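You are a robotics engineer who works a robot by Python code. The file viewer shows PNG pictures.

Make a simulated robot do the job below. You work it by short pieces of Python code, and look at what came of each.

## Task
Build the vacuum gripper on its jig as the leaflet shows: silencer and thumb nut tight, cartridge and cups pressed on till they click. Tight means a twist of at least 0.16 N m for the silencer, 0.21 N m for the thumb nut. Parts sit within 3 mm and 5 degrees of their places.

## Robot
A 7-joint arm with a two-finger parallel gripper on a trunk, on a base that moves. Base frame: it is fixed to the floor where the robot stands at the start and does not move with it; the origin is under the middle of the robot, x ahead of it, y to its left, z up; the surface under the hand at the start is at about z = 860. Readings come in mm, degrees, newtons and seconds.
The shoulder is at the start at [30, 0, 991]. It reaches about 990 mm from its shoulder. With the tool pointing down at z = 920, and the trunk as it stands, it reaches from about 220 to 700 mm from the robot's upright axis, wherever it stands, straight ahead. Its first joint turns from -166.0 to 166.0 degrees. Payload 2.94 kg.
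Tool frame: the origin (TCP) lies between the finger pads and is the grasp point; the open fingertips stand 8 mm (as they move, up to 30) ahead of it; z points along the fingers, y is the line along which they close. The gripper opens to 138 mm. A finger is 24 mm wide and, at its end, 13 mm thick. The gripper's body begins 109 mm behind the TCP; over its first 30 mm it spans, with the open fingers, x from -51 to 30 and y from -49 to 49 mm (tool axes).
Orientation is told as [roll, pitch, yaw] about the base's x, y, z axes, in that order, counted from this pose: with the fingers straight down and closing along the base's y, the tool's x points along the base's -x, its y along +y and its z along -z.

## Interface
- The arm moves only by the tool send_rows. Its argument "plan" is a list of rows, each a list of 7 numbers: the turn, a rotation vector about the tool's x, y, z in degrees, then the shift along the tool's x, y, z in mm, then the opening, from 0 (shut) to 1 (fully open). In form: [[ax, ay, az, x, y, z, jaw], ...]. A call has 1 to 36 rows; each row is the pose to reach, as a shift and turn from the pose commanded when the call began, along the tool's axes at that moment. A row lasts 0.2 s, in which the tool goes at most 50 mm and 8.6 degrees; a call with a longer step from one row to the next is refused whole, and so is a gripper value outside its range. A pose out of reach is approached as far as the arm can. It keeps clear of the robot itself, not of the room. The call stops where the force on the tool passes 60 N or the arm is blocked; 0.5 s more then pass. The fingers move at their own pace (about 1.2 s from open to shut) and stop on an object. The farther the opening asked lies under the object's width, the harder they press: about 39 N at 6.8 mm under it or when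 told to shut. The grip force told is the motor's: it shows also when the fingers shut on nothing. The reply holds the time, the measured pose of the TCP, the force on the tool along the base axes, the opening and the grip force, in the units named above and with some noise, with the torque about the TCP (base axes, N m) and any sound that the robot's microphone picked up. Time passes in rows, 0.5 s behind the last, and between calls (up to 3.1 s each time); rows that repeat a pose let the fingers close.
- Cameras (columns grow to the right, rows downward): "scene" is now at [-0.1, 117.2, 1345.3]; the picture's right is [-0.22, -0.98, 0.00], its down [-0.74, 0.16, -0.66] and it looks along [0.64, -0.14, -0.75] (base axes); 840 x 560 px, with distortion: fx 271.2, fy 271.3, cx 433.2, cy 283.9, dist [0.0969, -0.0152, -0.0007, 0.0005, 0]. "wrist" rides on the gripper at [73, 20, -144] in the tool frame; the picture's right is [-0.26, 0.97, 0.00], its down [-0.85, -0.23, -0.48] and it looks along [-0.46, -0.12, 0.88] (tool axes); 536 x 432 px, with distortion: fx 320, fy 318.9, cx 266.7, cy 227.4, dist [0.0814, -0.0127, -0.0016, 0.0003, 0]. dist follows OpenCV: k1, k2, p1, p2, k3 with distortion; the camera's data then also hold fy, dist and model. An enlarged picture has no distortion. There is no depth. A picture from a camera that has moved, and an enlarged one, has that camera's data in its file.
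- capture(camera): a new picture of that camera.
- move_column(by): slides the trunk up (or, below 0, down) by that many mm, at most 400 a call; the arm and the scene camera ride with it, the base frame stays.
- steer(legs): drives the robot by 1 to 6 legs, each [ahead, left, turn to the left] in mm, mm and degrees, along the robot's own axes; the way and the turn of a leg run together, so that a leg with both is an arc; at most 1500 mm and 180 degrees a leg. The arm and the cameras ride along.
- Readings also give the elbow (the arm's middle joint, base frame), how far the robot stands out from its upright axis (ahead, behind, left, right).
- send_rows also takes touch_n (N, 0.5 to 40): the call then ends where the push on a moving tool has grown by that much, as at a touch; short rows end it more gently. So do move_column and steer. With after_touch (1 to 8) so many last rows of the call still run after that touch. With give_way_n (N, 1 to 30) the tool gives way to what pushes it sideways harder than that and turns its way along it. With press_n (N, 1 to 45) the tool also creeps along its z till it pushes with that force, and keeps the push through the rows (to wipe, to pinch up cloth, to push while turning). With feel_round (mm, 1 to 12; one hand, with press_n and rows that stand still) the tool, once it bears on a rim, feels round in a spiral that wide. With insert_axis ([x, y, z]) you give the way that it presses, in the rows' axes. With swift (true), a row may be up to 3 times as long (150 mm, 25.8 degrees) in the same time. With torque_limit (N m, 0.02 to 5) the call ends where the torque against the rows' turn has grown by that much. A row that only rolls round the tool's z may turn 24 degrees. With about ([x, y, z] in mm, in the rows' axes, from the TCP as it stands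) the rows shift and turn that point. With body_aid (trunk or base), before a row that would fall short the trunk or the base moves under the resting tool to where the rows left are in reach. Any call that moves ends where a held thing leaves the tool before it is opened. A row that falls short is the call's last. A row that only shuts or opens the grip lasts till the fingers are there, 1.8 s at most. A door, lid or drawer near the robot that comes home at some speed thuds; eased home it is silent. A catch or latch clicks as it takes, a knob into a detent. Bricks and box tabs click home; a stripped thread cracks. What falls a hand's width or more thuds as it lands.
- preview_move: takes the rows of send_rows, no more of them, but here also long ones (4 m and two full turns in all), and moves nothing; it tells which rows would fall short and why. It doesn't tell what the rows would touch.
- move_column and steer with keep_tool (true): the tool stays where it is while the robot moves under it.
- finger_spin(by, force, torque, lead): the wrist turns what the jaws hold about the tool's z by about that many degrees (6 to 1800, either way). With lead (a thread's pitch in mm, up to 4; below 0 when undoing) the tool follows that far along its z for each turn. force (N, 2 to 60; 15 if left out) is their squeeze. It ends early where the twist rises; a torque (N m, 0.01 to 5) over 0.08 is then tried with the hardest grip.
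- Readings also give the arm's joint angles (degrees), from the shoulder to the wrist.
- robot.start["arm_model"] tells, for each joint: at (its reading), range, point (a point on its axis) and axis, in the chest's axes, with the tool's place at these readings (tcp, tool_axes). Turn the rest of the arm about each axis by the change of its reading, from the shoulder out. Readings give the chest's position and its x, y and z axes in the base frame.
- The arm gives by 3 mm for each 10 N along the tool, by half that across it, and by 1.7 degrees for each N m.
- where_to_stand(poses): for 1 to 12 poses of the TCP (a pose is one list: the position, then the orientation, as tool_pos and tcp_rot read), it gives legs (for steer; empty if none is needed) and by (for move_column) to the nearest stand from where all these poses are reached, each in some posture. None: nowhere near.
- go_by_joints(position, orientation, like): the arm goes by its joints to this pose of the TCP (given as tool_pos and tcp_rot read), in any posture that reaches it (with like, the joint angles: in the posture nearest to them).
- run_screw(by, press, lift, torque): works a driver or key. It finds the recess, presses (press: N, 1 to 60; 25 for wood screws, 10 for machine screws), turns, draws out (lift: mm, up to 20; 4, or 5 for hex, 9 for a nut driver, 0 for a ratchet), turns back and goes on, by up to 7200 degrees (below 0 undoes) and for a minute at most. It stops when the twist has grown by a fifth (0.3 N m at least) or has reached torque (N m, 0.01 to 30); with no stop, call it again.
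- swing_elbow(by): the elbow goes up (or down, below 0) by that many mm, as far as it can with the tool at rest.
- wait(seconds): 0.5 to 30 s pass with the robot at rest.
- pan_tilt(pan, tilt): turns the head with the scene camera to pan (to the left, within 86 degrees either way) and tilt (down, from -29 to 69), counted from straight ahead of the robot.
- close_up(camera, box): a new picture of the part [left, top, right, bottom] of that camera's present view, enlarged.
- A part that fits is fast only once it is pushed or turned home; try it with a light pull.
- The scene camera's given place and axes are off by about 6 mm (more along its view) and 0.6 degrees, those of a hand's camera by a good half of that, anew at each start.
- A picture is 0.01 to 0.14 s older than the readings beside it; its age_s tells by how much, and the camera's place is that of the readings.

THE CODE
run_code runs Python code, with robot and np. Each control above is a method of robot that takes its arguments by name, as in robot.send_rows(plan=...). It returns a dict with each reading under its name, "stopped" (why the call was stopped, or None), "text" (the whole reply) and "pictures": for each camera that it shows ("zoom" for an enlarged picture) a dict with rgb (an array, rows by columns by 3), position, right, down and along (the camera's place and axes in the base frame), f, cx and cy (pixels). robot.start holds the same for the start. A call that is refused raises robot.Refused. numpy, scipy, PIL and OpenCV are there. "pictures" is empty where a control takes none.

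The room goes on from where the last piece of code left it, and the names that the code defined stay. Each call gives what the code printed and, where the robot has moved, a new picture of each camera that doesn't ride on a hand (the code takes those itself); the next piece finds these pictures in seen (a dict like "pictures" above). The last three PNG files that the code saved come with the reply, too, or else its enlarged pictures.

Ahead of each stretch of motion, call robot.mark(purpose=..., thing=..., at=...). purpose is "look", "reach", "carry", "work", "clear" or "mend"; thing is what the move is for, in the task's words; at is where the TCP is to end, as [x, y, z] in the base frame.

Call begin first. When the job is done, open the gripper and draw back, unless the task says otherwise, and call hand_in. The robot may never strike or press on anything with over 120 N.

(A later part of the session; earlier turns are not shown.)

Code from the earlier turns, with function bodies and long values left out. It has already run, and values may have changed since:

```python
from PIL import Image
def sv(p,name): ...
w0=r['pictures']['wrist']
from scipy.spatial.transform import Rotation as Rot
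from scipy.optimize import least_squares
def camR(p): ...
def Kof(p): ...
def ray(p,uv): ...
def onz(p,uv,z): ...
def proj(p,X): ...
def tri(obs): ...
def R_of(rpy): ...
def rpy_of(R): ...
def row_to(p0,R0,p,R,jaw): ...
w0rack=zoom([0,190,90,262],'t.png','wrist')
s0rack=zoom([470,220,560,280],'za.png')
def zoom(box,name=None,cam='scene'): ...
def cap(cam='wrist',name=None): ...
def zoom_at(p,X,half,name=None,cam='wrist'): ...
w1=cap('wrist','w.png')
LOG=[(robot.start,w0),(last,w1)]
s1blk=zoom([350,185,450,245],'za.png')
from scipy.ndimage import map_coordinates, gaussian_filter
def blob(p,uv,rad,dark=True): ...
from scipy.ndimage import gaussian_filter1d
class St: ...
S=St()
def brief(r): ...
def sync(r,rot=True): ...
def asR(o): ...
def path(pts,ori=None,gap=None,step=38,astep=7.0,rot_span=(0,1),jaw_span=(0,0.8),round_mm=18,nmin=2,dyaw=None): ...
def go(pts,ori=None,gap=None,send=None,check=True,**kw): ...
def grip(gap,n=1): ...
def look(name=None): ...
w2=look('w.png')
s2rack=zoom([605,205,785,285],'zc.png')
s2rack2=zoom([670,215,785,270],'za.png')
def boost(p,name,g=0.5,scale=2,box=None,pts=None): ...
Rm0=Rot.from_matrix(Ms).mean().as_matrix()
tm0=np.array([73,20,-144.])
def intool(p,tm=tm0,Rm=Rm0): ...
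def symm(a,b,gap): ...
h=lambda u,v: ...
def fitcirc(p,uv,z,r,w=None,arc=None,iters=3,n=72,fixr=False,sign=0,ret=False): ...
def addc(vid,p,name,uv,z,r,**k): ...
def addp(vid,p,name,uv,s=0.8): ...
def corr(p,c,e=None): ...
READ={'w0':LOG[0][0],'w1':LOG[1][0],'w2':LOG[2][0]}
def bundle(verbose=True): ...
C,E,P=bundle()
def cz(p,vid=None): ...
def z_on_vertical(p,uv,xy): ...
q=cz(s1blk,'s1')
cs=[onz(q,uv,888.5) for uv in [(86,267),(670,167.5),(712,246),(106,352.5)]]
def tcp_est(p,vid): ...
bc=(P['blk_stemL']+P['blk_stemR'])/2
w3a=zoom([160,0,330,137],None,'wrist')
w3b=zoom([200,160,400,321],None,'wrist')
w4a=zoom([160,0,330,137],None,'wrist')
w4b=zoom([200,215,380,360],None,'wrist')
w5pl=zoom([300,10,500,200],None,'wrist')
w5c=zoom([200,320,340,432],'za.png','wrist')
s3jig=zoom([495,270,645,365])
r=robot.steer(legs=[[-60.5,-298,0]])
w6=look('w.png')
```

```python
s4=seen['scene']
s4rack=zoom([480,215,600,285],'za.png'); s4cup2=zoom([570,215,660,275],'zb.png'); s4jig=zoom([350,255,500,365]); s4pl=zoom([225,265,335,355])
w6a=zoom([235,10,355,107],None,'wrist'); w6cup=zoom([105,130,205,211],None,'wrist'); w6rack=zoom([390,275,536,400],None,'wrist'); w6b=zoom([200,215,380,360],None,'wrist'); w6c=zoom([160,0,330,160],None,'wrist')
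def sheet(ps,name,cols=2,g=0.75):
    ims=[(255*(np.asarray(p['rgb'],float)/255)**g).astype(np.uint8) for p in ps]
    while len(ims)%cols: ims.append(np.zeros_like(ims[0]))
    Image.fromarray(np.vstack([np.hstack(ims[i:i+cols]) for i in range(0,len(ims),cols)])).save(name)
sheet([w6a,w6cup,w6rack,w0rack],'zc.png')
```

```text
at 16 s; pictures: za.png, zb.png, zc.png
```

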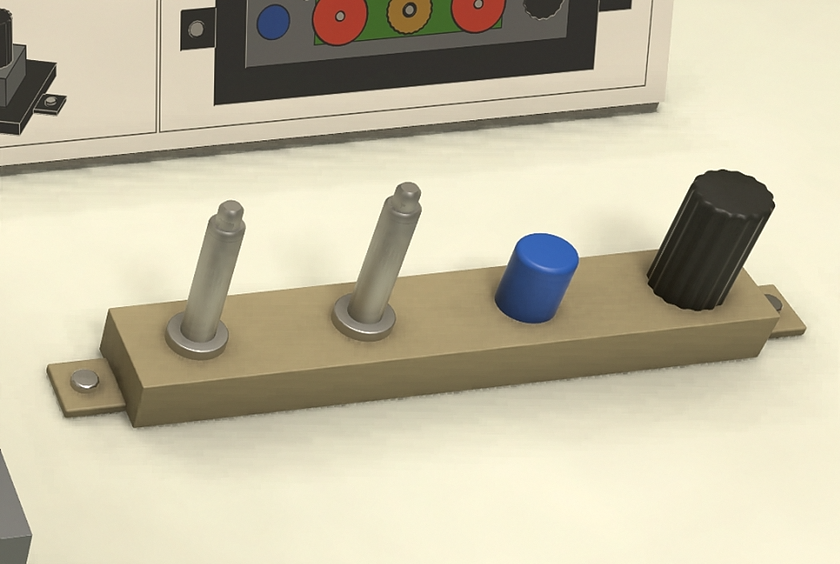

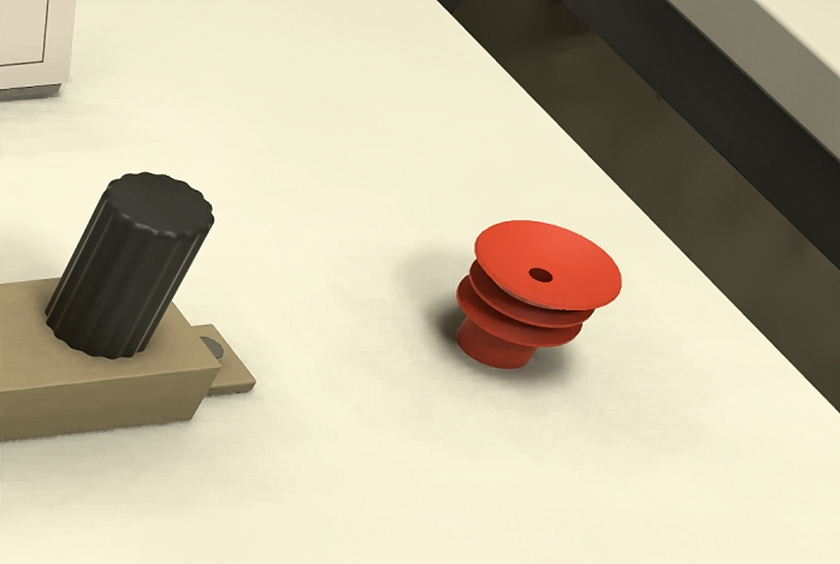

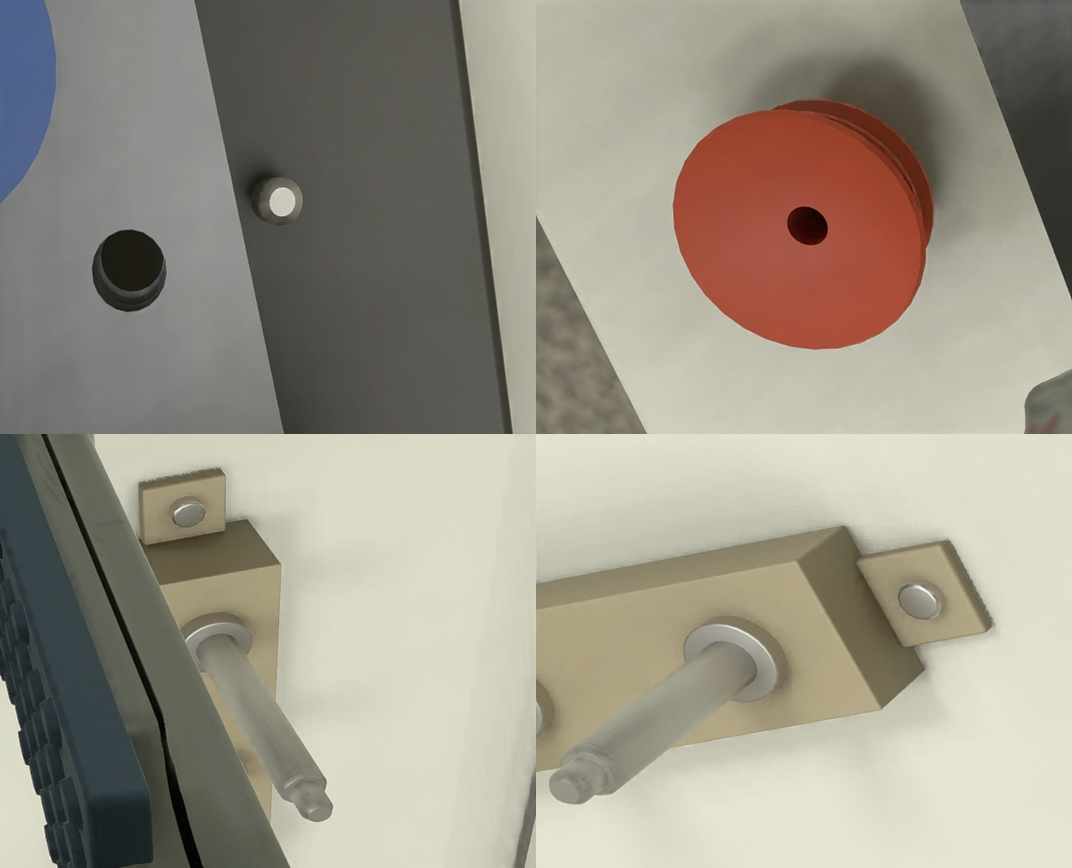

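```python
def auto(vid,p,name,r,**k):
    q=cz(p); addc(vid,p,name,proj(q,P[name])[0],P[name][2]+(p['position'][2]-q['position'][2]),r,**k)
RB={'blk_sil':5.5,'blk_bigdow':5.4,'blk_stemR':6.3,'blk_stemL':6.3,'blk_smdow':3.4,'blk_cart':13.55}
for k in ('blk_cart','blk_smdow'): auto('w3',w3a,k,RB[k],w=1.2)
for k in ('blk_sil','blk_bigdow','blk_stemR'): auto('w3',w3b,k,RB[k]) if k!='blk_sil' else None
for k,r_ in (('pl_L',6.85),('pl_M',4.85),('pl_R',6.85)): auto('w5',w5pl,k,r_,w=2); auto('s4',s4pl,k,r_,w=1.5)
auto('s4',s4pl,'nut',4.2,w=1.2); auto('s4',s4jig,'jig_dot',6.8,w=1.5); auto('s3',s3jig,'jig_dot',6.8,w=1.5)
for v,p in (('w5',w5c),('w6',w6cup),('s4',s4jig),('s3',s3jig)): auto(v,p,'cup1',17.9,w=2.5)
addp('w5',w5c,'jig_smtop',(450,206),0.7); addc('w6',w6a,'jig_smtop',(282,202),894,1.7,w=0.6)
addp('w6',w6rack,'rack_bolt',(189,80));addp('w0',w0rack,'rack_bolt',(382,167));addp('s4',s4rack,'rack_bolt',(84,379));addp('s2',s2rack,'rack_bolt',(60,363.5));addp('s0',s0rack,'rack_bolt',(197,404))
addp('w6',w6rack,'stem1',(319,380));addp('w0',w0rack,'stem1',(28,356));addp('s4',s4rack,'stem1',(231,207));addp('s2',s2rack,'stem1',(219,233));addp('s0',s0rack,'stem1',(385,181))
addp('s4',s4rack,'stem2',(409,189));addp('s2',s2rack,'stem2',(345,219));addp('s0',s0rack,'stem2',(613,156))
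addp('w6',w6rack,'rack_c',(281,130));addp('w0',w0rack,'rack_c',(345,276));addp('s4',s4rack,'rack_c',(109,309));addp('s2',s2rack,'rack_c',(76,311));addp('s0',s0rack,'rack_c',(228,313))
addp('s4',s4rack,'cart',(546,253),1.2);addp('s2',s2rack2,'cart',(160,271),1.2)
addp('s4',s4cup2,'sil',(160,203),1.2);addp('s2',s2rack2,'sil',(395,197.5),1.2)
addc('s4',s4cup2,'cup2',(548,264),884,17.8,w=2);addc('s2',s2rack2,'cup2',(697,252),884,17.8,w=2)
READ.update(w3=LOG[3][0],w5=LOG[5][0],w6=LOG[6][0])
C,E,P=bundle(); print('cam in tool',corr(intool(w2),C['w'])['position'])
```

```text
w3 blk_cart [158.59  70.47] [743.6  460.32 890.72] 13.59 0.015
w3 blk_smdow [319.1  216.46] [760.14 440.16 890.65] 3.51 0.012
w3 blk_bigdow [321.1  397.96] [769.29 305.73 890.67] 5.41 0.017
w3 blk_stemR [235.2  337.51] [752.73 326.74 890.66] 6.32 0.02
w5 pl_L [184.16  99.99] [474.96 409.28 880.65] 6.28 0.099
s4 pl_L [294.82 146.75] [472.13 406.62 871.23] 6.82 0.047
w5 pl_M [203.79 253.99] [472.66 363.91 880.65] 4.94 0.047
s4 pl_M [425.13 132.33] [469.44 361.8  871.23] 4.82 0.032
w5 pl_R [217.27 383.49] [469.37 318.97 880.67] 6.98 0.043
s4 pl_R [553.7  118.04] [466.76 316.94 871.25] 6.85 0.048
s4 nut [246.27 427.64] [354.95 402.26 867.6 ] 4.25 0.026
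s4 jig_dot [214.44 363.  ] [318.35 149.23 865.92] 6.83 0.1
s3 jig_dot [221.37 318.38] [318.53 148.58 865.92] 6.7 0.085
w5 cup1 [ 96.85 360.51] [245.81  86.45 892.23] 18.28 0.228
w6 cup1 [263.76 233.26] [246.8   85.57 892.23] 17.97 0.026
s4 cup1 [412.91 471.52] [245.37  81.74 882.81] 17.97 0.039
s3 cup1 [535.55 440.44] [245.47  80.92 882.81] 18.06 0.086
w6 jig_smtop [281.94 201.49] [371.99 127.31 894.  ] 1.85 0.006
s4 cup2 [547.75 263.87] [ 423.72 -470.    884.  ] 18.42 0.191
s2 cup2 [695.38 251.51] [ 423.89 -471.71  884.  ] 18.62 0.367
rms 0.5913532140391571 w [-0.19  0.15 -0.48 -2.24 -2.35  1.28] +- [0.05 0.06 0.07 0.33 1.52 2.78] 
 s [-0.04 -0.07  0.05 -3.97 -3.56 -6.61] +- [0.06 0.06 0.06 0.82 2.17 2.5 ]
s0 [ 0.    0.01 -0.01  0.07 -0.15  0.11]
s1 [ 0.    0.01  0.02  0.42 -0.02 -0.2 ]
s2 [-0.   -0.01  0.   -0.11  0.43  0.11]
s3 [ 0.   -0.   -0.   -0.02  0.21 -0.03]
s4 [-0.   -0.01 -0.01 -0.23 -0.26  0.24]
w0 [-0.   -0.    0.05 -0.9  -0.12 -1.18]
w1 [-0.   -0.    0.   -2.28  0.88  0.43]
w2 [ 0.   -0.   -0.02 -1.23  0.49 -0.32]
w3 [-0.    0.    0.02 -1.08  0.03 -1.08]
w5 [ 0.01  0.01 -0.04 -1.32  0.65 -1.  ]
w6 [-0.   -0.01 -0.02 -0.45  0.27 -0.64]
blk_bigdow [767.2  307.88 888.47] [0.5  0.54 3.18]
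blk_cart [740.28 461.48 888.53] [0.52 0.55 3.18]
blk_sil [753.87 285.74 888.48] [0.5  0.54 3.18]
blk_smdow [756.86 441.62 888.41] [0.52 0.55 3.18]
blk_stemL [743.58 418.52 888.42] [0.51 0.54 3.18]
blk_stemR [750.52 328.67 888.46] [0.49 0.53 3.18]
cart [ 438.66 -282.96  903.9 ] [1.19 1.52 3.34]
cup1 [244.49  86.39 889.72] [0.53 0.55 3.16]
cup2 [ 423.06 -465.92  890.09] [1.26 1.8  3.33]
jig_FL [404.65 184.49 872.09] [0.7  0.58 3.22]
jig_FR [388.97 -63.9  871.95] [0.74 0.82 3.22]
jig_NL [311.32 190.68 872.08] [0.59 0.58 3.22]
jig_NR [295.51 -57.96 871.94] [0.69 0.8  3.21]
jig_bigtop [360.85  -4.72 894.71] [0.71 0.78 3.26]
jig_boltL [358.72 200.3  867.24] [0.61 0.55 3.27]
jig_boltR [341.79 -73.87 867.36] [0.75 0.91 3.28]
jig_dot [317.53 154.03 872.94] [0.48 0.48 3.17]
jig_smtop [369.11 129.31 894.23] [0.46 0.48 3.17]
nut [354.49 407.48 874.71] [0.45 0.45 3.16]
pl_L [471.72 411.81 878.39] [0.43 0.42 3.16]
pl_M [469.12 366.88 878.36] [0.41 0.41 3.16]
pl_R [466.32 321.93 878.37] [0.4  0.41 3.16]
rack_bolt [ 448.72 -126.52  866.91] [0.67 0.77 3.21]
rack_c [ 468.14 -140.62  879.65] [0.69 0.78 3.21]
sil [ 435.64 -343.98  922.05] [1.22 1.59 3.32]
stem1 [ 446.23 -163.22  939.47] [0.69 0.8  3.19]
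stem2 [ 443.31 -223.65  938.67] [1.01 1.06 3.25]
cam in tool [  75.     18.22 -141.76]
at 16 s; pictures: none, as the robot has not moved
```

```python
bc=(P['blk_stemL']+P['blk_stemR'])/2; ax=P['blk_cart']-P['blk_sil']; ax/=np.linalg.norm(ax); Rb=np.array([np.cross(ax,[0,0,1]),ax,[0,0,1]]).T
for k in RB: print(k,Rb.T@(P[k]-bc))
BM={'blk_sil':(0,-88,0),'blk_bigdow':(15,-67,0),'blk_stemR':(0,-45,0),'blk_stemL':(0,45,0),'blk_smdow':(15,67,0),'blk_cart':(0,88,0)}
BM={k:np.array(v,float) for k,v in BM.items()}
def Rtool(p): return camR(p)@Rm0.T
def rel(p,pos=None):
    "wrist picture placed from the TCP (pos), with the calibrated mount"
    q=dict(p); pos=np.array(S.last['tool_pos']) if pos is None else np.array(pos,float)
    q['position']=pos+Rtool(p)@tm0; return corr(q,C['w'])
def blockpose(views,c0,yaw0,level=False,verbose=True,w=1.8):
    "views: list of (placed picture,[names]); returns centre of the top face, rotation"
    x=np.r_[c0,0,0,yaw0]
    for it in range(2):
        R=Rot.from_euler('xyz',x[3:],degrees=True).as_matrix(); ob=[]
        for q,ns in views:
            for n in ns:
                X=x[:3]+R@BM[n]; u,_,rr,e=fitcirc(q,proj(q,X)[0],X[2],RB[n],w=w if it==0 else 0.6); ob.append((q,n,u,rr,e))
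        def f(x):
            R=Rot.from_euler('xyz',x[3:],degrees=True).as_matrix()
            return np.concatenate([proj(q,x[:3]+R@BM[n])[0]-u for q,n,u,_,_ in ob]+[x[3:5]*(5 if level else 0.01)]+([[(x[5]-yaw0)*4]] if level else []))
        s=least_squares(f,x,loss='soft_l1'); x=s.x
    if verbose: print('block',x,'res px',np.abs(s.fun).max().round(2),[(n[4:],round(float(rr),2),round(e,2)) for _,n,_,rr,e in ob])
    return x
pos=np.array(S.last['tool_pos'])
x4=blockpose([(rel(w4a,LOG[4][0]['tool_pos']),['blk_cart','blk_smdow']),(rel(w4b,LOG[4][0]['tool_pos']),['blk_sil','blk_bigdow','blk_stemR'])],bc+[1,0,0],4.4)
x6=blockpose([(rel(w6c),['blk_cart','blk_smdow','blk_stemL']),(rel(w6b),['blk_sil','blk_bigdow','blk_stemR'])],pos+[0,0,-8],-3.2)
print(pos,rpy_of(Rtool(w6)))
pin=onz(rel(w6a),(281.94,201.49),894.2); print('pin',pin)
e1=onz(rel(w6a),(458,0),872);e2=onz(rel(w6a),(513,433),872); print(e1,e2,np.degrees(np.arctan2(*(e1-e2)[[1,0]])))
```

```text
blk_sil [  0.02 -88.12   0.04]
blk_bigdow [ 15.02 -67.07   0.03]
blk_stemR [ -0.01 -45.06   0.02]
blk_stemL [ 0.01 45.06 -0.02]
blk_smdow [15.02 67.06 -0.03]
blk_cart [ 0.02 88.14  0.09]
block [747.03 373.84 888.19   0.12   0.04   4.34] res px 0.19 [('cart', 13.46, 0.02), ('smdow', 3.47, 0.02), ('sil', 5.49, 0.02), ('bigdow', 5.4, 0.02), ('stemR', 6.29, 0.02)]
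block [328.48  65.26 975.48  -0.07  -0.15  -2.93] res px 0.23 [('cart', 13.46, 0.02), ('smdow', 3.47, 0.01), ('stemL', 6.39, 0.03), ('sil', 5.49, 0.02), ('bigdow', 5.4, 0.02), ('stemR', 6.29, 0.02)]
[328.6  64.8 984.6] [ -0.01   0.18 -93.02]
pin [368.25 129.47 894.2 ]
[401.31 146.07 872.  ] [397.66  84.01 872.  ] 86.63547026328574
at 16 s; pictures: none, as the robot has not moved
```

```python
def Rz(a): return Rot.from_euler('z',a,degrees=True).as_matrix()
JY=-3.52
tgt=pin-Rz(JY)@BM['blk_smdow']; d=tgt[:2]-x6[:2]; print(d)
S.R=Rtool(w6)
robot.mark(purpose='carry',thing='manifold block',at=[S.p[0]+d[0],S.p[1]+d[1],909])
r=go([[S.p[0]+d[0],S.p[1]+d[1],955],[S.p[0]+d[0],S.p[1]+d[1],938]],Rz(JY-x6[5])@S.R,step=16,round_mm=6)
w7=look('w.png'); w7a=zoom([215,30,315,111],'za.png','wrist'); w7b=zoom([200,215,380,360],None,'wrist'); w7c=zoom([160,0,330,160],None,'wrist')
s5=zoom([350,255,500,365],'zb.png')
```

```text
[20.68 -1.73]
t 17.5 pos [349.9, 63.9, 940.2] rot [0.1, 0.2, -93.4] F [0.1, 0.1, -8.1] T [0.01, -0.02, 0.03] gap 52.3 grip 38.7 q [-39.6, -5.5, -27.5, 124.1, -2.7, 60.6, 107.5] stop None
  >> joints allow a turn about the tool's z of: [50.0, -350.0]
   rows 4 cmd [349.28  63.07 938.  ] read-cmd [0.62 0.83 2.2 ]
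   cam in tool (cmd) [  72.56   22.5  -145.67] (read) [  71.64   22.47 -143.41]
at 17 s; pictures: scene, w.png, za.png, zb.png
```

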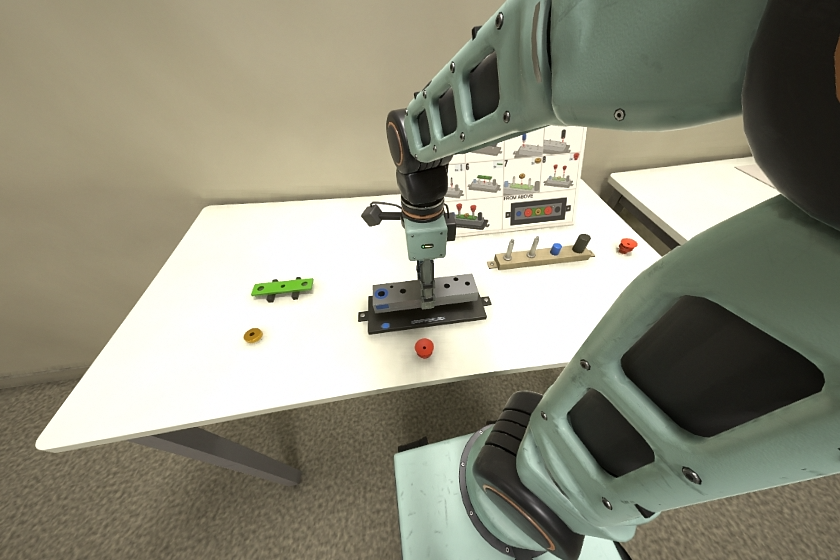

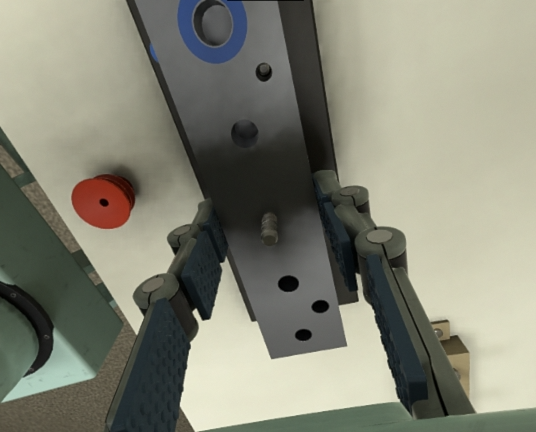

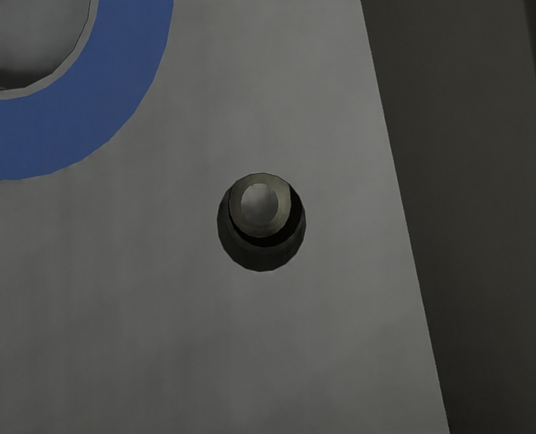

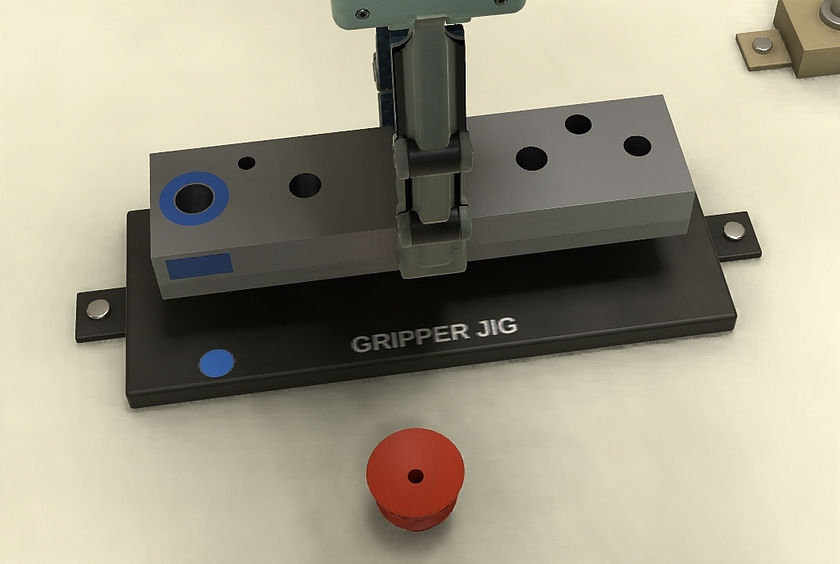

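```python
pos=np.array([349.5,63.5,939.3])
x7=blockpose([(rel(w7c,pos),['blk_cart','blk_smdow','blk_stemL']),(rel(w7b,pos),['blk_sil','blk_bigdow','blk_stemR'])],pos+[0,0,-9],-3.4)
pin7=fitcirc(rel(w7a,pos),(259,204),894.2,1.85,w=0.5); print(pin7, x7[:3]+Rz(x7[5])@BM['blk_smdow'])
xs=blockpose([(cz(s5,'s4'),list(BM))],x7[:3],-3.4)
w7d=zoom([270,0,400,180],'za.png','wrist')
def fitline(q,A,B,w=1.5,n=40):
    img=gaussian_filter(np.asarray(q['rgb'],float).sum(2),0.8); A=np.array(A,float);B=np.array(B,float); t=(B-A)/np.linalg.norm(B-A); nrm=np.cross(t,[0,0,1]); out=[]
    for s in np.linspace(0,1,n):
        o=np.linspace(-w,w,81); X=A+s*(B-A)+o[:,None]*nrm; u=proj(q,X)
        if u.min()<2 or u[:,0].max()>img.shape[1]-2 or u[:,1].max()>img.shape[0]-2: continue
        g=np.abs(gaussian_filter1d(map_coordinates(img,[u[:,1],u[:,0]],order=3),2,order=1,mode='nearest')); out.append(X[g.argmax()])
    out=np.array(out); k=np.polyfit(out[:,1],out[:,0],1); return -np.degrees(np.arctan(k[0])),out.mean(0),np.std(np.polyval(k,out[:,1])-out[:,0]),len(out)
print(fitline(rel(w7d,pos),[401.3,146,872],[394.8,45,872],w=2.5))
```

```text
block [349.41  63.98 930.18  -0.02  -0.28  -3.44] res px 0.2 [('cart', 13.46, 0.01), ('smdow', 3.48, 0.02), ('stemL', 6.39, 0.03), ('sil', 5.48, 0.02), ('bigdow', 5.39, 0.02), ('stemR', 6.29, 0.02)]
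(array([259.12, 203.94]), array([367.93, 129.88, 894.2 ]), np.float64(1.8099029903391899), 0.011669757735960684) [368.41 129.96 930.18]
block [350.19  63.16 931.59  -0.01   0.12  -3.39] res px 0.2 [('sil', 5.49, 0.02), ('bigdow', 5.38, 0.02), ('stemR', 6.29, 0.02), ('stemL', 6.3, 0.02), ('smdow', 3.39, 0.02), ('cart', 13.46, 0.03)]
(np.float64(-3.6058703934626224), array([398.17,  98.09, 872.  ]), np.float64(0.02352084088397639), 38)
at 17 s; pictures: za.png
```

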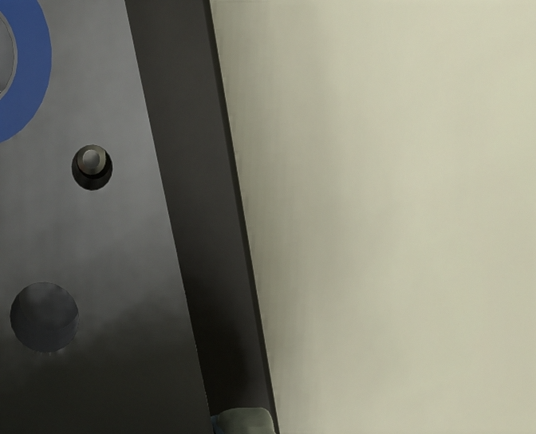

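```python
t=S.p+[-0.66,0,0]
r=go([[t[0],t[1],934],[t[0],t[1],904]],Rz(-0.16)@S.R,step=3.0,round_mm=1,rot_span=(0,0.15),send=dict(touch_n=9))
w8=look('w.png'); s6=zoom([350,255,500,365],'zb.png')
xs=blockpose([(cz(s6,'s4'),list(BM))],np.array(r['tool_pos'])+[0.5,-0.5,-8],-3.5,w=2.5)
```

```text
t 20.5 pos [349.6, 63.6, 910.1] rot [-0.1, 0.1, -93.9] F [0.7, -0.1, -5.1] T [-0.17, 0.06, 0.03] gap 52.3 grip 39.1 q [-39.0, -2.8, -27.6, 127.2, -1.4, 55.4, 106.5] stop stopped in row 12: the force on the tool changed by as much as was asked; the commanded pose now lies on the row's line, as far along as the tool got
  >> joints allow a turn about the tool's z of: [60.0, -280.0]
  >> stopped in row 12: the force on the tool changed by as much as was asked; the commanded pose now lies on the row's line, as far along as the tool got
   rows 12 cmd [349.6  63.6 910.1] read-cmd [0. 0. 0.]
   cam in tool (cmd) [  73.01   21.26 -143.37] (read) [  72.85   20.86 -143.51]
block [349.23  63.87 901.6    0.01   0.05  -3.73] res px 0.18 [('sil', 5.49, 0.03), ('bigdow', 5.38, 0.03), ('stemR', 6.28, 0.02), ('stemL', 6.29, 0.02), ('smdow', 3.4, 0.02), ('cart', 13.44, 0.02)]
at 21 s; pictures: scene, w.png, zb.png
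```

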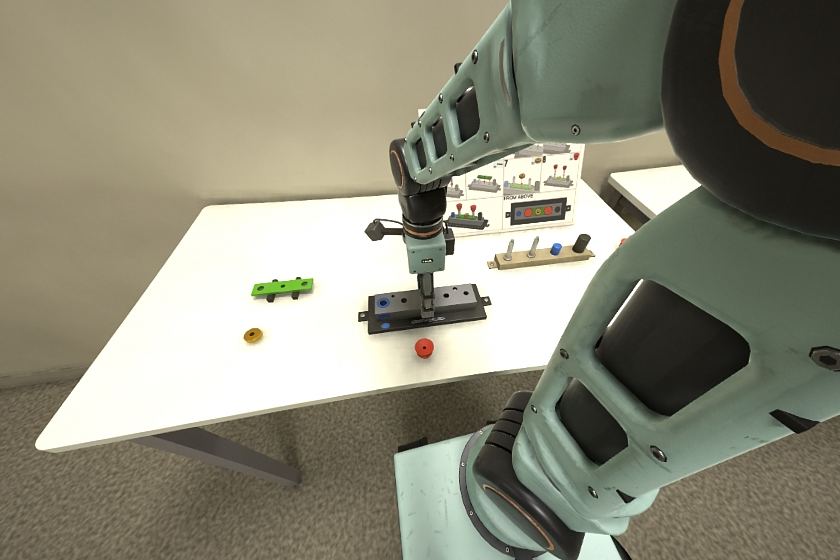

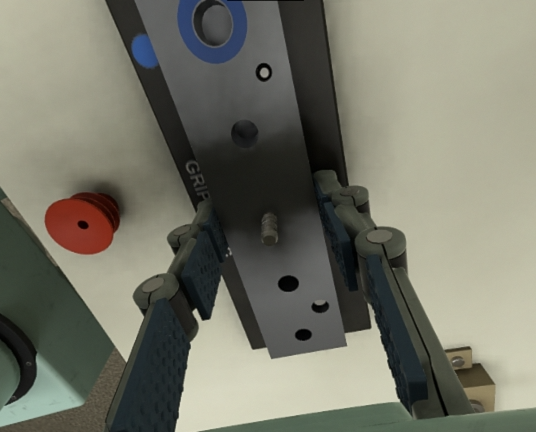

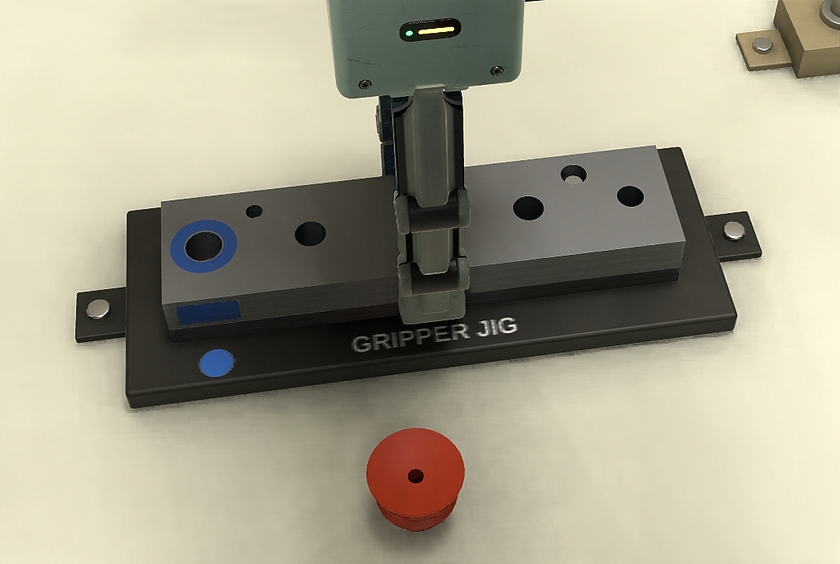

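```python
def release_go(gap,pts,ori=None,gap2=None,dz=0.0,**kw):
    "open in place, then flow on along pts, in one call"
    j=gap/138; first=[0,0,0]+list(S.R.T@np.array([0,0,dz]))+[j]; S.jaw=j
    rows,p1,R1,j1=path(pts,ori,gap2,**kw); rows=[first]+rows
    pv=robot.preview_move(plan=rows)
    if 'every row is in reach' not in pv['text']: raise RuntimeError(pv['text'])
    r=robot.send_rows(plan=rows); S.p,S.R,S.jaw,S.last=p1,R1,j1,r
    if r['stopped']: sync(r,rot=False)
    brief(r); print('   rows',len(rows),'cmd',S.p,'read-cmd',np.array(r['tool_pos'])-S.p); return r
S.p=np.array([349.2,63.5,910.0]); S.R=Rtool(w8)
robot.mark(purpose='clear',thing='manifold block',at=[349,63,909])
S.jaw=66/138; r=robot.send_rows(plan=[[0,0,0,0,0,1.0,40/138],[0,0,0,0,0,1.0,S.jaw]]); S.p[2]-=1; brief(r)
robot.mark(purpose='reach',thing='cartridge',at=[439,-283,914])
r=go([[349.2,63.5,992],[405,-200,992],[439,-283,992],[439,-283,950]],-93.6,44,round_mm=16,jaw_span=(0.2,0.8))
w9=look('w.png'); w9a=zoom_at(rel(w9),P['cart'],70,'za.png')
```

```text
t 21.2 pos [348.8, 63.5, 908.4] rot [-0.1, 0.2, -93.9] F [-0.7, -0.7, -0.2] T [-0.01, 0.02, -0.01] gap 66.4 grip 0.1 q [-38.9, -2.9, -27.5, 127.4, -1.4, 55.2, 106.5] stop None
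  >> joints allow a turn about the tool's z of: [60.0, -280.0]
t 24.6 pos [439.0, -281.9, 948.5] rot [0.2, 0.2, -93.5] F [0.2, 0.9, 0.0] T [-0.03, -0.01, 0.04] gap 43.6 grip 0.1 q [-2.9, 28.8, -53.1, 90.8, 24.2, 72.4, 39.9] stop None
  >> joints allow a turn about the tool's z of: [160.0, -230.0]
   rows 13 cmd [ 439. -283.  950.] read-cmd [ 0.   1.1 -1.5]
   cam in tool (cmd) [  73.1    21.55 -144.  ] (read) [  72.47   22.25 -145.17]
at 25 s; pictures: scene, w.png, za.png
```

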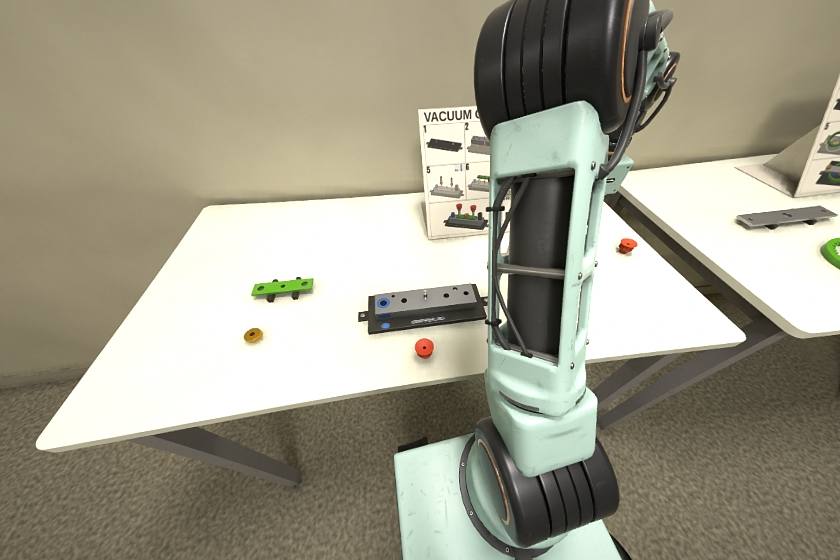

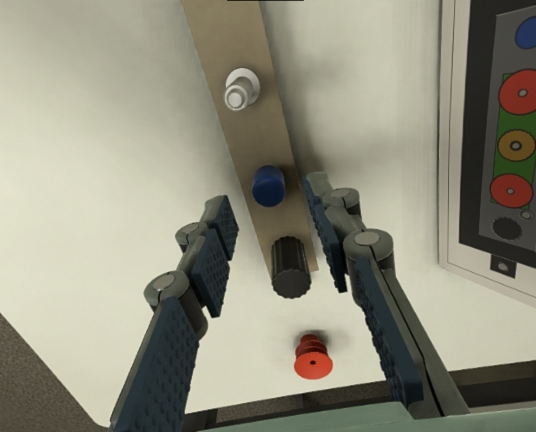

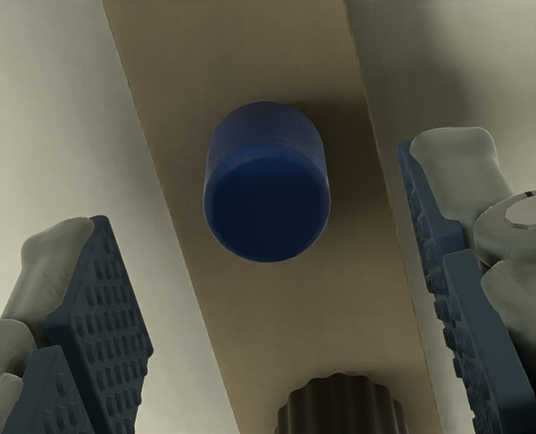

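```python
s7=zoom([350,262,500,365],'za.png'); XB=blockpose([(cz(s7,'s4'),list(BM))],[349.2,63.9,900.5],-3.6)
def fuse(p):
    "best guess of the TCP: command, reading and the camera's place"
    a=S.p; b=np.array(S.last['tool_pos']); c=p['position']+np.array([-1.2,0.4,-0.7])-Rtool(p)@tm0
    print('   cmd',a,'read',b,'cam',c); return (a+b+c)/3
pos=fuse(w9)
w9s=zoom([200,50,290,123],None,'wrist'); w9sil=zoom([245,228,340,305],None,'wrist'); w9cup=zoom([270,318,360,391],None,'wrist')
q=rel(w9a,pos)
print('base',fitcirc(q,(266,160),880,11,arc=(20,160),w=1.5)); print('top',fitcirc(q,(267,202),902.5,11,arc=(190,350),w=1.5))
q=rel(w9s,pos); print('stem2 collar',fitcirc(q,proj(q,[443,-223.5,884])[0],884,10,arc=(-40,190),w=2))
q=rel(w9cup,pos); print('cup2',fitcirc(q,proj(q,P['cup2'])[0],890,18,arc=(170,370),w=3))
q=rel(w9sil,pos); print('sil',fitcirc(q,proj(q,P['sil'])[0],921,13.5,arc=(190,350),w=2)); print('sil base',fitcirc(q,proj(q,[435.6,-344,880])[0],880,13.5,arc=(20,160),w=2))
sheet([w9s,w9sil,w9cup,w9a],'zb.png')
```

```text
block [349.17  63.69 901.56  -0.05   0.39  -3.7 ] res px 0.19 [('sil', 5.49, 0.02), ('bigdow', 5.42, 0.03), ('stemR', 6.3, 0.02), ('stemL', 6.3, 0.02), ('smdow', 3.4, 0.02), ('cart', 13.44, 0.02)]
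   cmd [ 439. -283.  950.] read [ 439.  -281.9  948.5] cam [ 440.05 -282.16  948.96]
base (array([265.57, 157.84]), array([ 439.19, -282.29,  880.  ]), np.float64(10.58280364561439), 0.016685276810626704)
top (array([266.99, 204.15]), array([ 439.3 , -282.18,  902.5 ]), np.float64(10.403359262192133), 0.038184874915417666)
stem2 collar (array([254.05, 220.97]), array([ 442.88, -222.27,  884.  ]), np.float64(10.04874197234521), 0.022279408269710643)
cup2 (array([257.88, 290.46]), array([ 422.89, -464.54,  890.  ]), np.float64(17.621705417075205), 0.04902849957854549)
sil (array([286.03, 359.15]), array([ 436.17, -349.73,  921.  ]), np.float64(9.577808580949451), 0.35955511163115883)
sil base (array([241.82, 124.07]), array([ 435.58, -341.74,  880.  ]), np.float64(12.791904119709386), 0.2113307353462428)
at 25 s; pictures: za.png, zb.png
```

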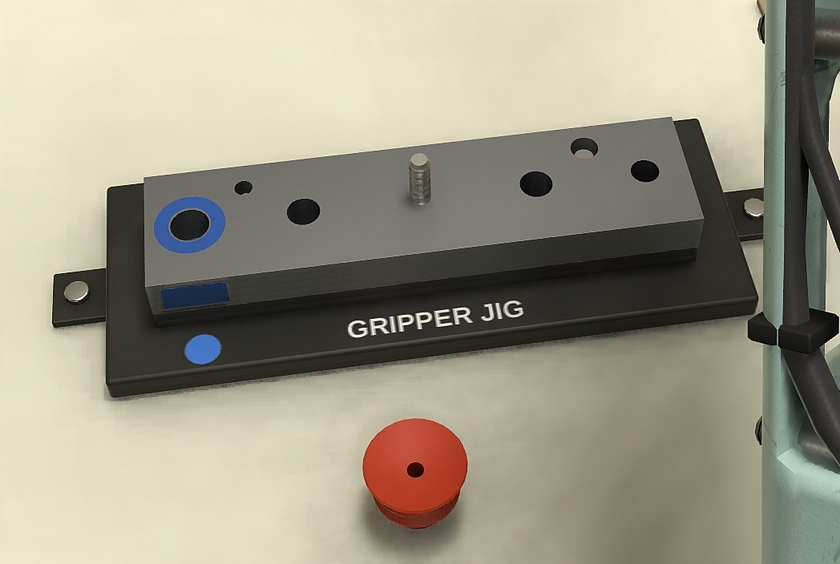

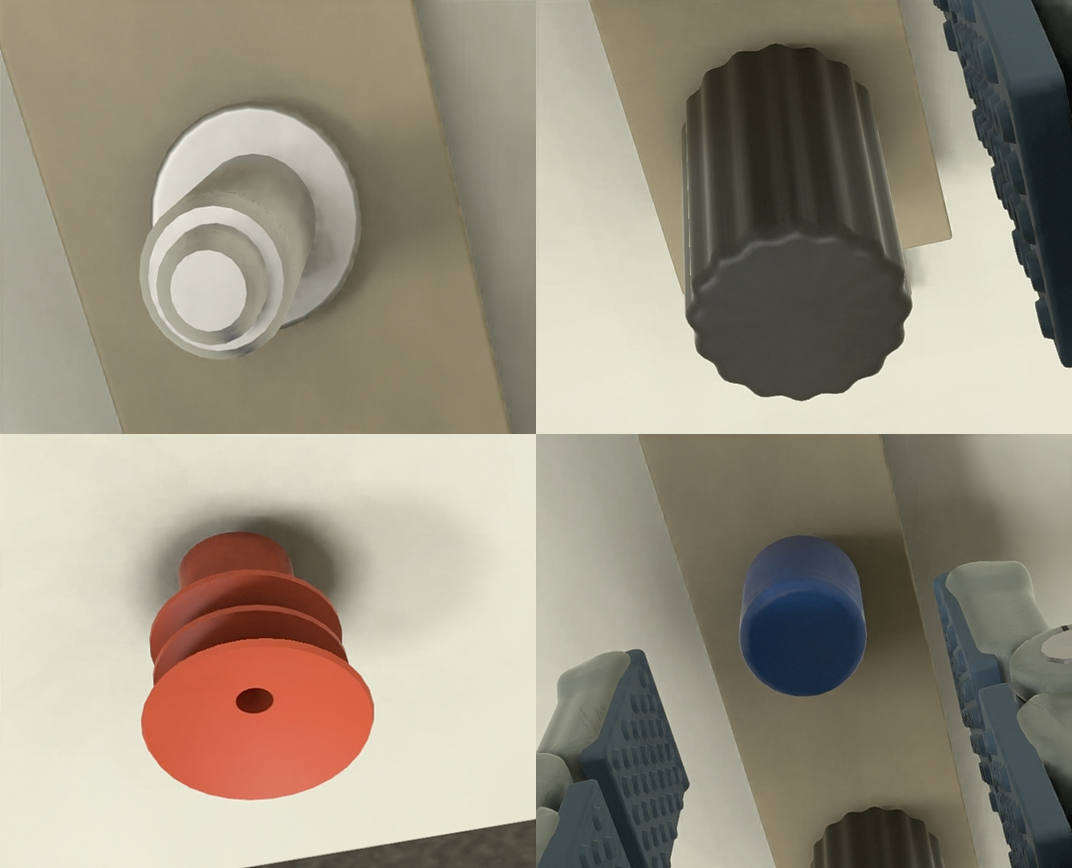

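```python
S.p=pos.copy()
r=go([[439.25,-282.25,914]],-93.6,34,step=18)
r=grip(10)
w10=look('w.png'); pos=fuse(w10); w10a=zoom_at(rel(w10,pos),[439.25,-282.25,895],60,'za.png')
q=rel(w10a,pos)
print('base',fitcirc(q,proj(q,[439.25,-282.25,880])[0],880,10.5,arc=(45,135),w=1.5,fixr=True)); print('top',fitcirc(q,proj(q,[439.25,-282.25,902.5])[0],902.5,10.4,arc=(215,325),w=1.5,fixr=True))
boost(w10a,'za.png')
```

```text
t 25.4 pos [437.9, -284.3, 913.8] rot [0.2, 0.2, -93.7] F [-0.6, 0.2, -0.1] T [0.01, 0.0, -0.01] gap 33.7 grip 0.1 q [-2.0, 30.7, -51.5, 94.1, 26.0, 67.8, 38.4] stop None
  >> joints allow a turn about the tool's z of: [160.0, -230.0]
   rows 2 cmd [ 439.25 -282.25  914.  ] read-cmd [-1.35 -2.05 -0.2 ]
t 26.1 pos [437.9, -284.3, 913.6] rot [0.2, 0.2, -93.7] F [0.1, 0.3, -0.6] T [0.0, 0.02, 0.04] gap 20.9 grip 39.3 q [-2.0, 30.7, -51.5, 94.2, 26.0, 67.7, 38.4] stop None
  >> mean force: [-0.01, -0.13, -0.14]
  >> joints allow a turn about the tool's z of: [160.0, -230.0]
   cam in tool (cmd) [  70.32   21.18 -145.4 ] (read) [  73.     22.78 -145.47]
   cmd [ 439.25 -282.25  914.  ] read [ 437.9 -284.3  913.6] cam [ 439.67 -284.06  914.33]
base (array([266.67, 169.9 ]), array([ 439.15, -282.2 ,  880.  ]), 10.5, 0.014403224381173807)
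top (array([267.93, 244.32]), array([ 439.1, -282.2,  902.5]), 10.4, 0.039361666167128995)
at 26 s; pictures: scene, w.png, za.png
```

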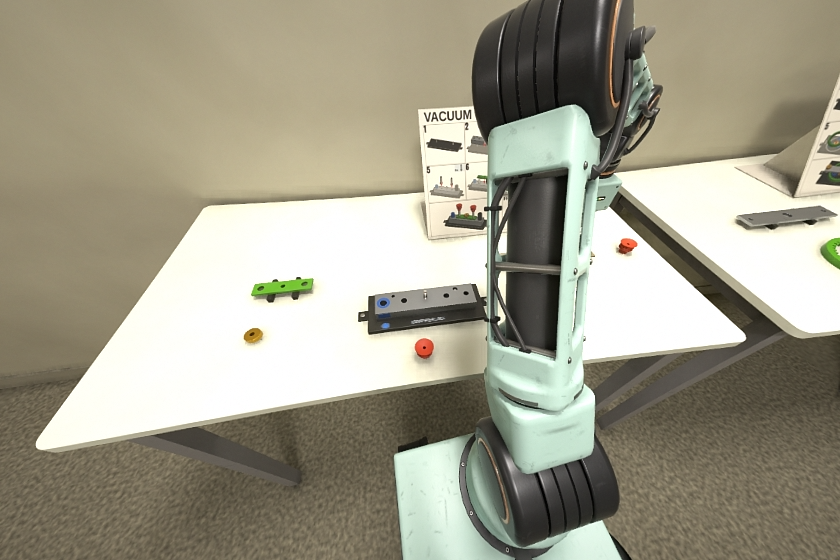

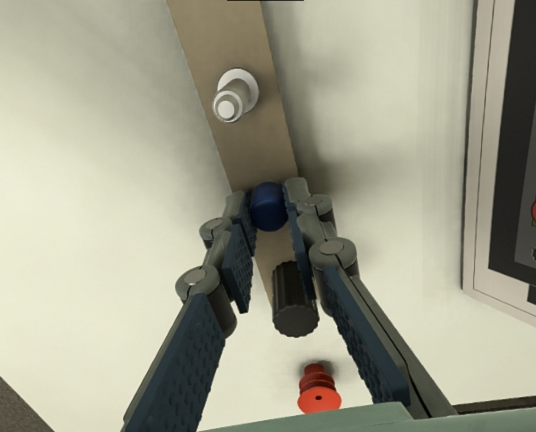

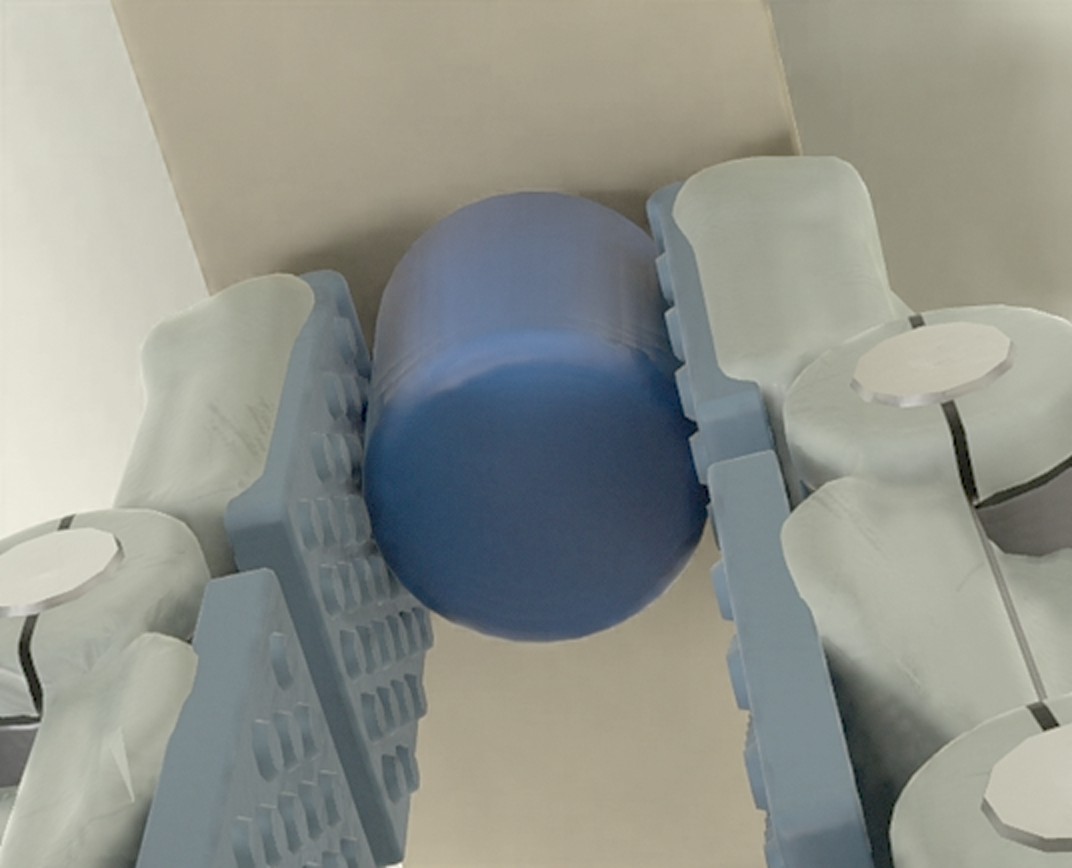

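```python
def BH(n): return np.r_[XB[:2],900.2]+Rz(XB[5])@BM[n]
BM0=dict(BM)
off=np.array([439.13,-282.2,0])-pos*[1,1,0]; H=BH('blk_cart'); t=H-off; print(off,H)
S.p=pos.copy(); p0=S.p.copy()
robot.mark(purpose='carry',thing='cartridge',at=[t[0],t[1],935])
r=go([[p0[0],p0[1],975],[385,-245,992],[t[0],t[1],992],[t[0],t[1],962]],-93.6,round_mm=10,step=36)
w11=look('w.png'); pos=fuse(w11); w11a=zoom_at(rel(w11,pos),[H[0],H[1],915],70,'za.png'); boost(w11a,'za.png')
s8=zoom([340,255,460,340],'zb.png')
```

```text
[0.19 1.34 0.  ] [354.85 151.51 900.2 ]
t 29.8 pos [353.7, 150.1, 962.3] rot [0.2, 0.3, -93.7] F [-1.0, -0.1, -0.9] T [0.02, -0.03, -0.01] gap 20.9 grip 38.9 q [-49.4, -2.0, -24.4, 116.8, -0.8, 64.5, 119.4] stop None
  >> joints allow a turn about the tool's z of: [50.0, -290.0]
   rows 16 cmd [354.66 150.17 962.  ] read-cmd [-0.96 -0.07  0.3 ]
   cam in tool (cmd) [  71.59   19.49 -146.9 ] (read) [  72.53   20.82 -146.15]
   cmd [354.66 150.17 962.  ] read [353.7 150.1 962.3] cam [353.48 150.04 963.68]
at 30 s; pictures: scene, w.png, za.png, zb.png
```

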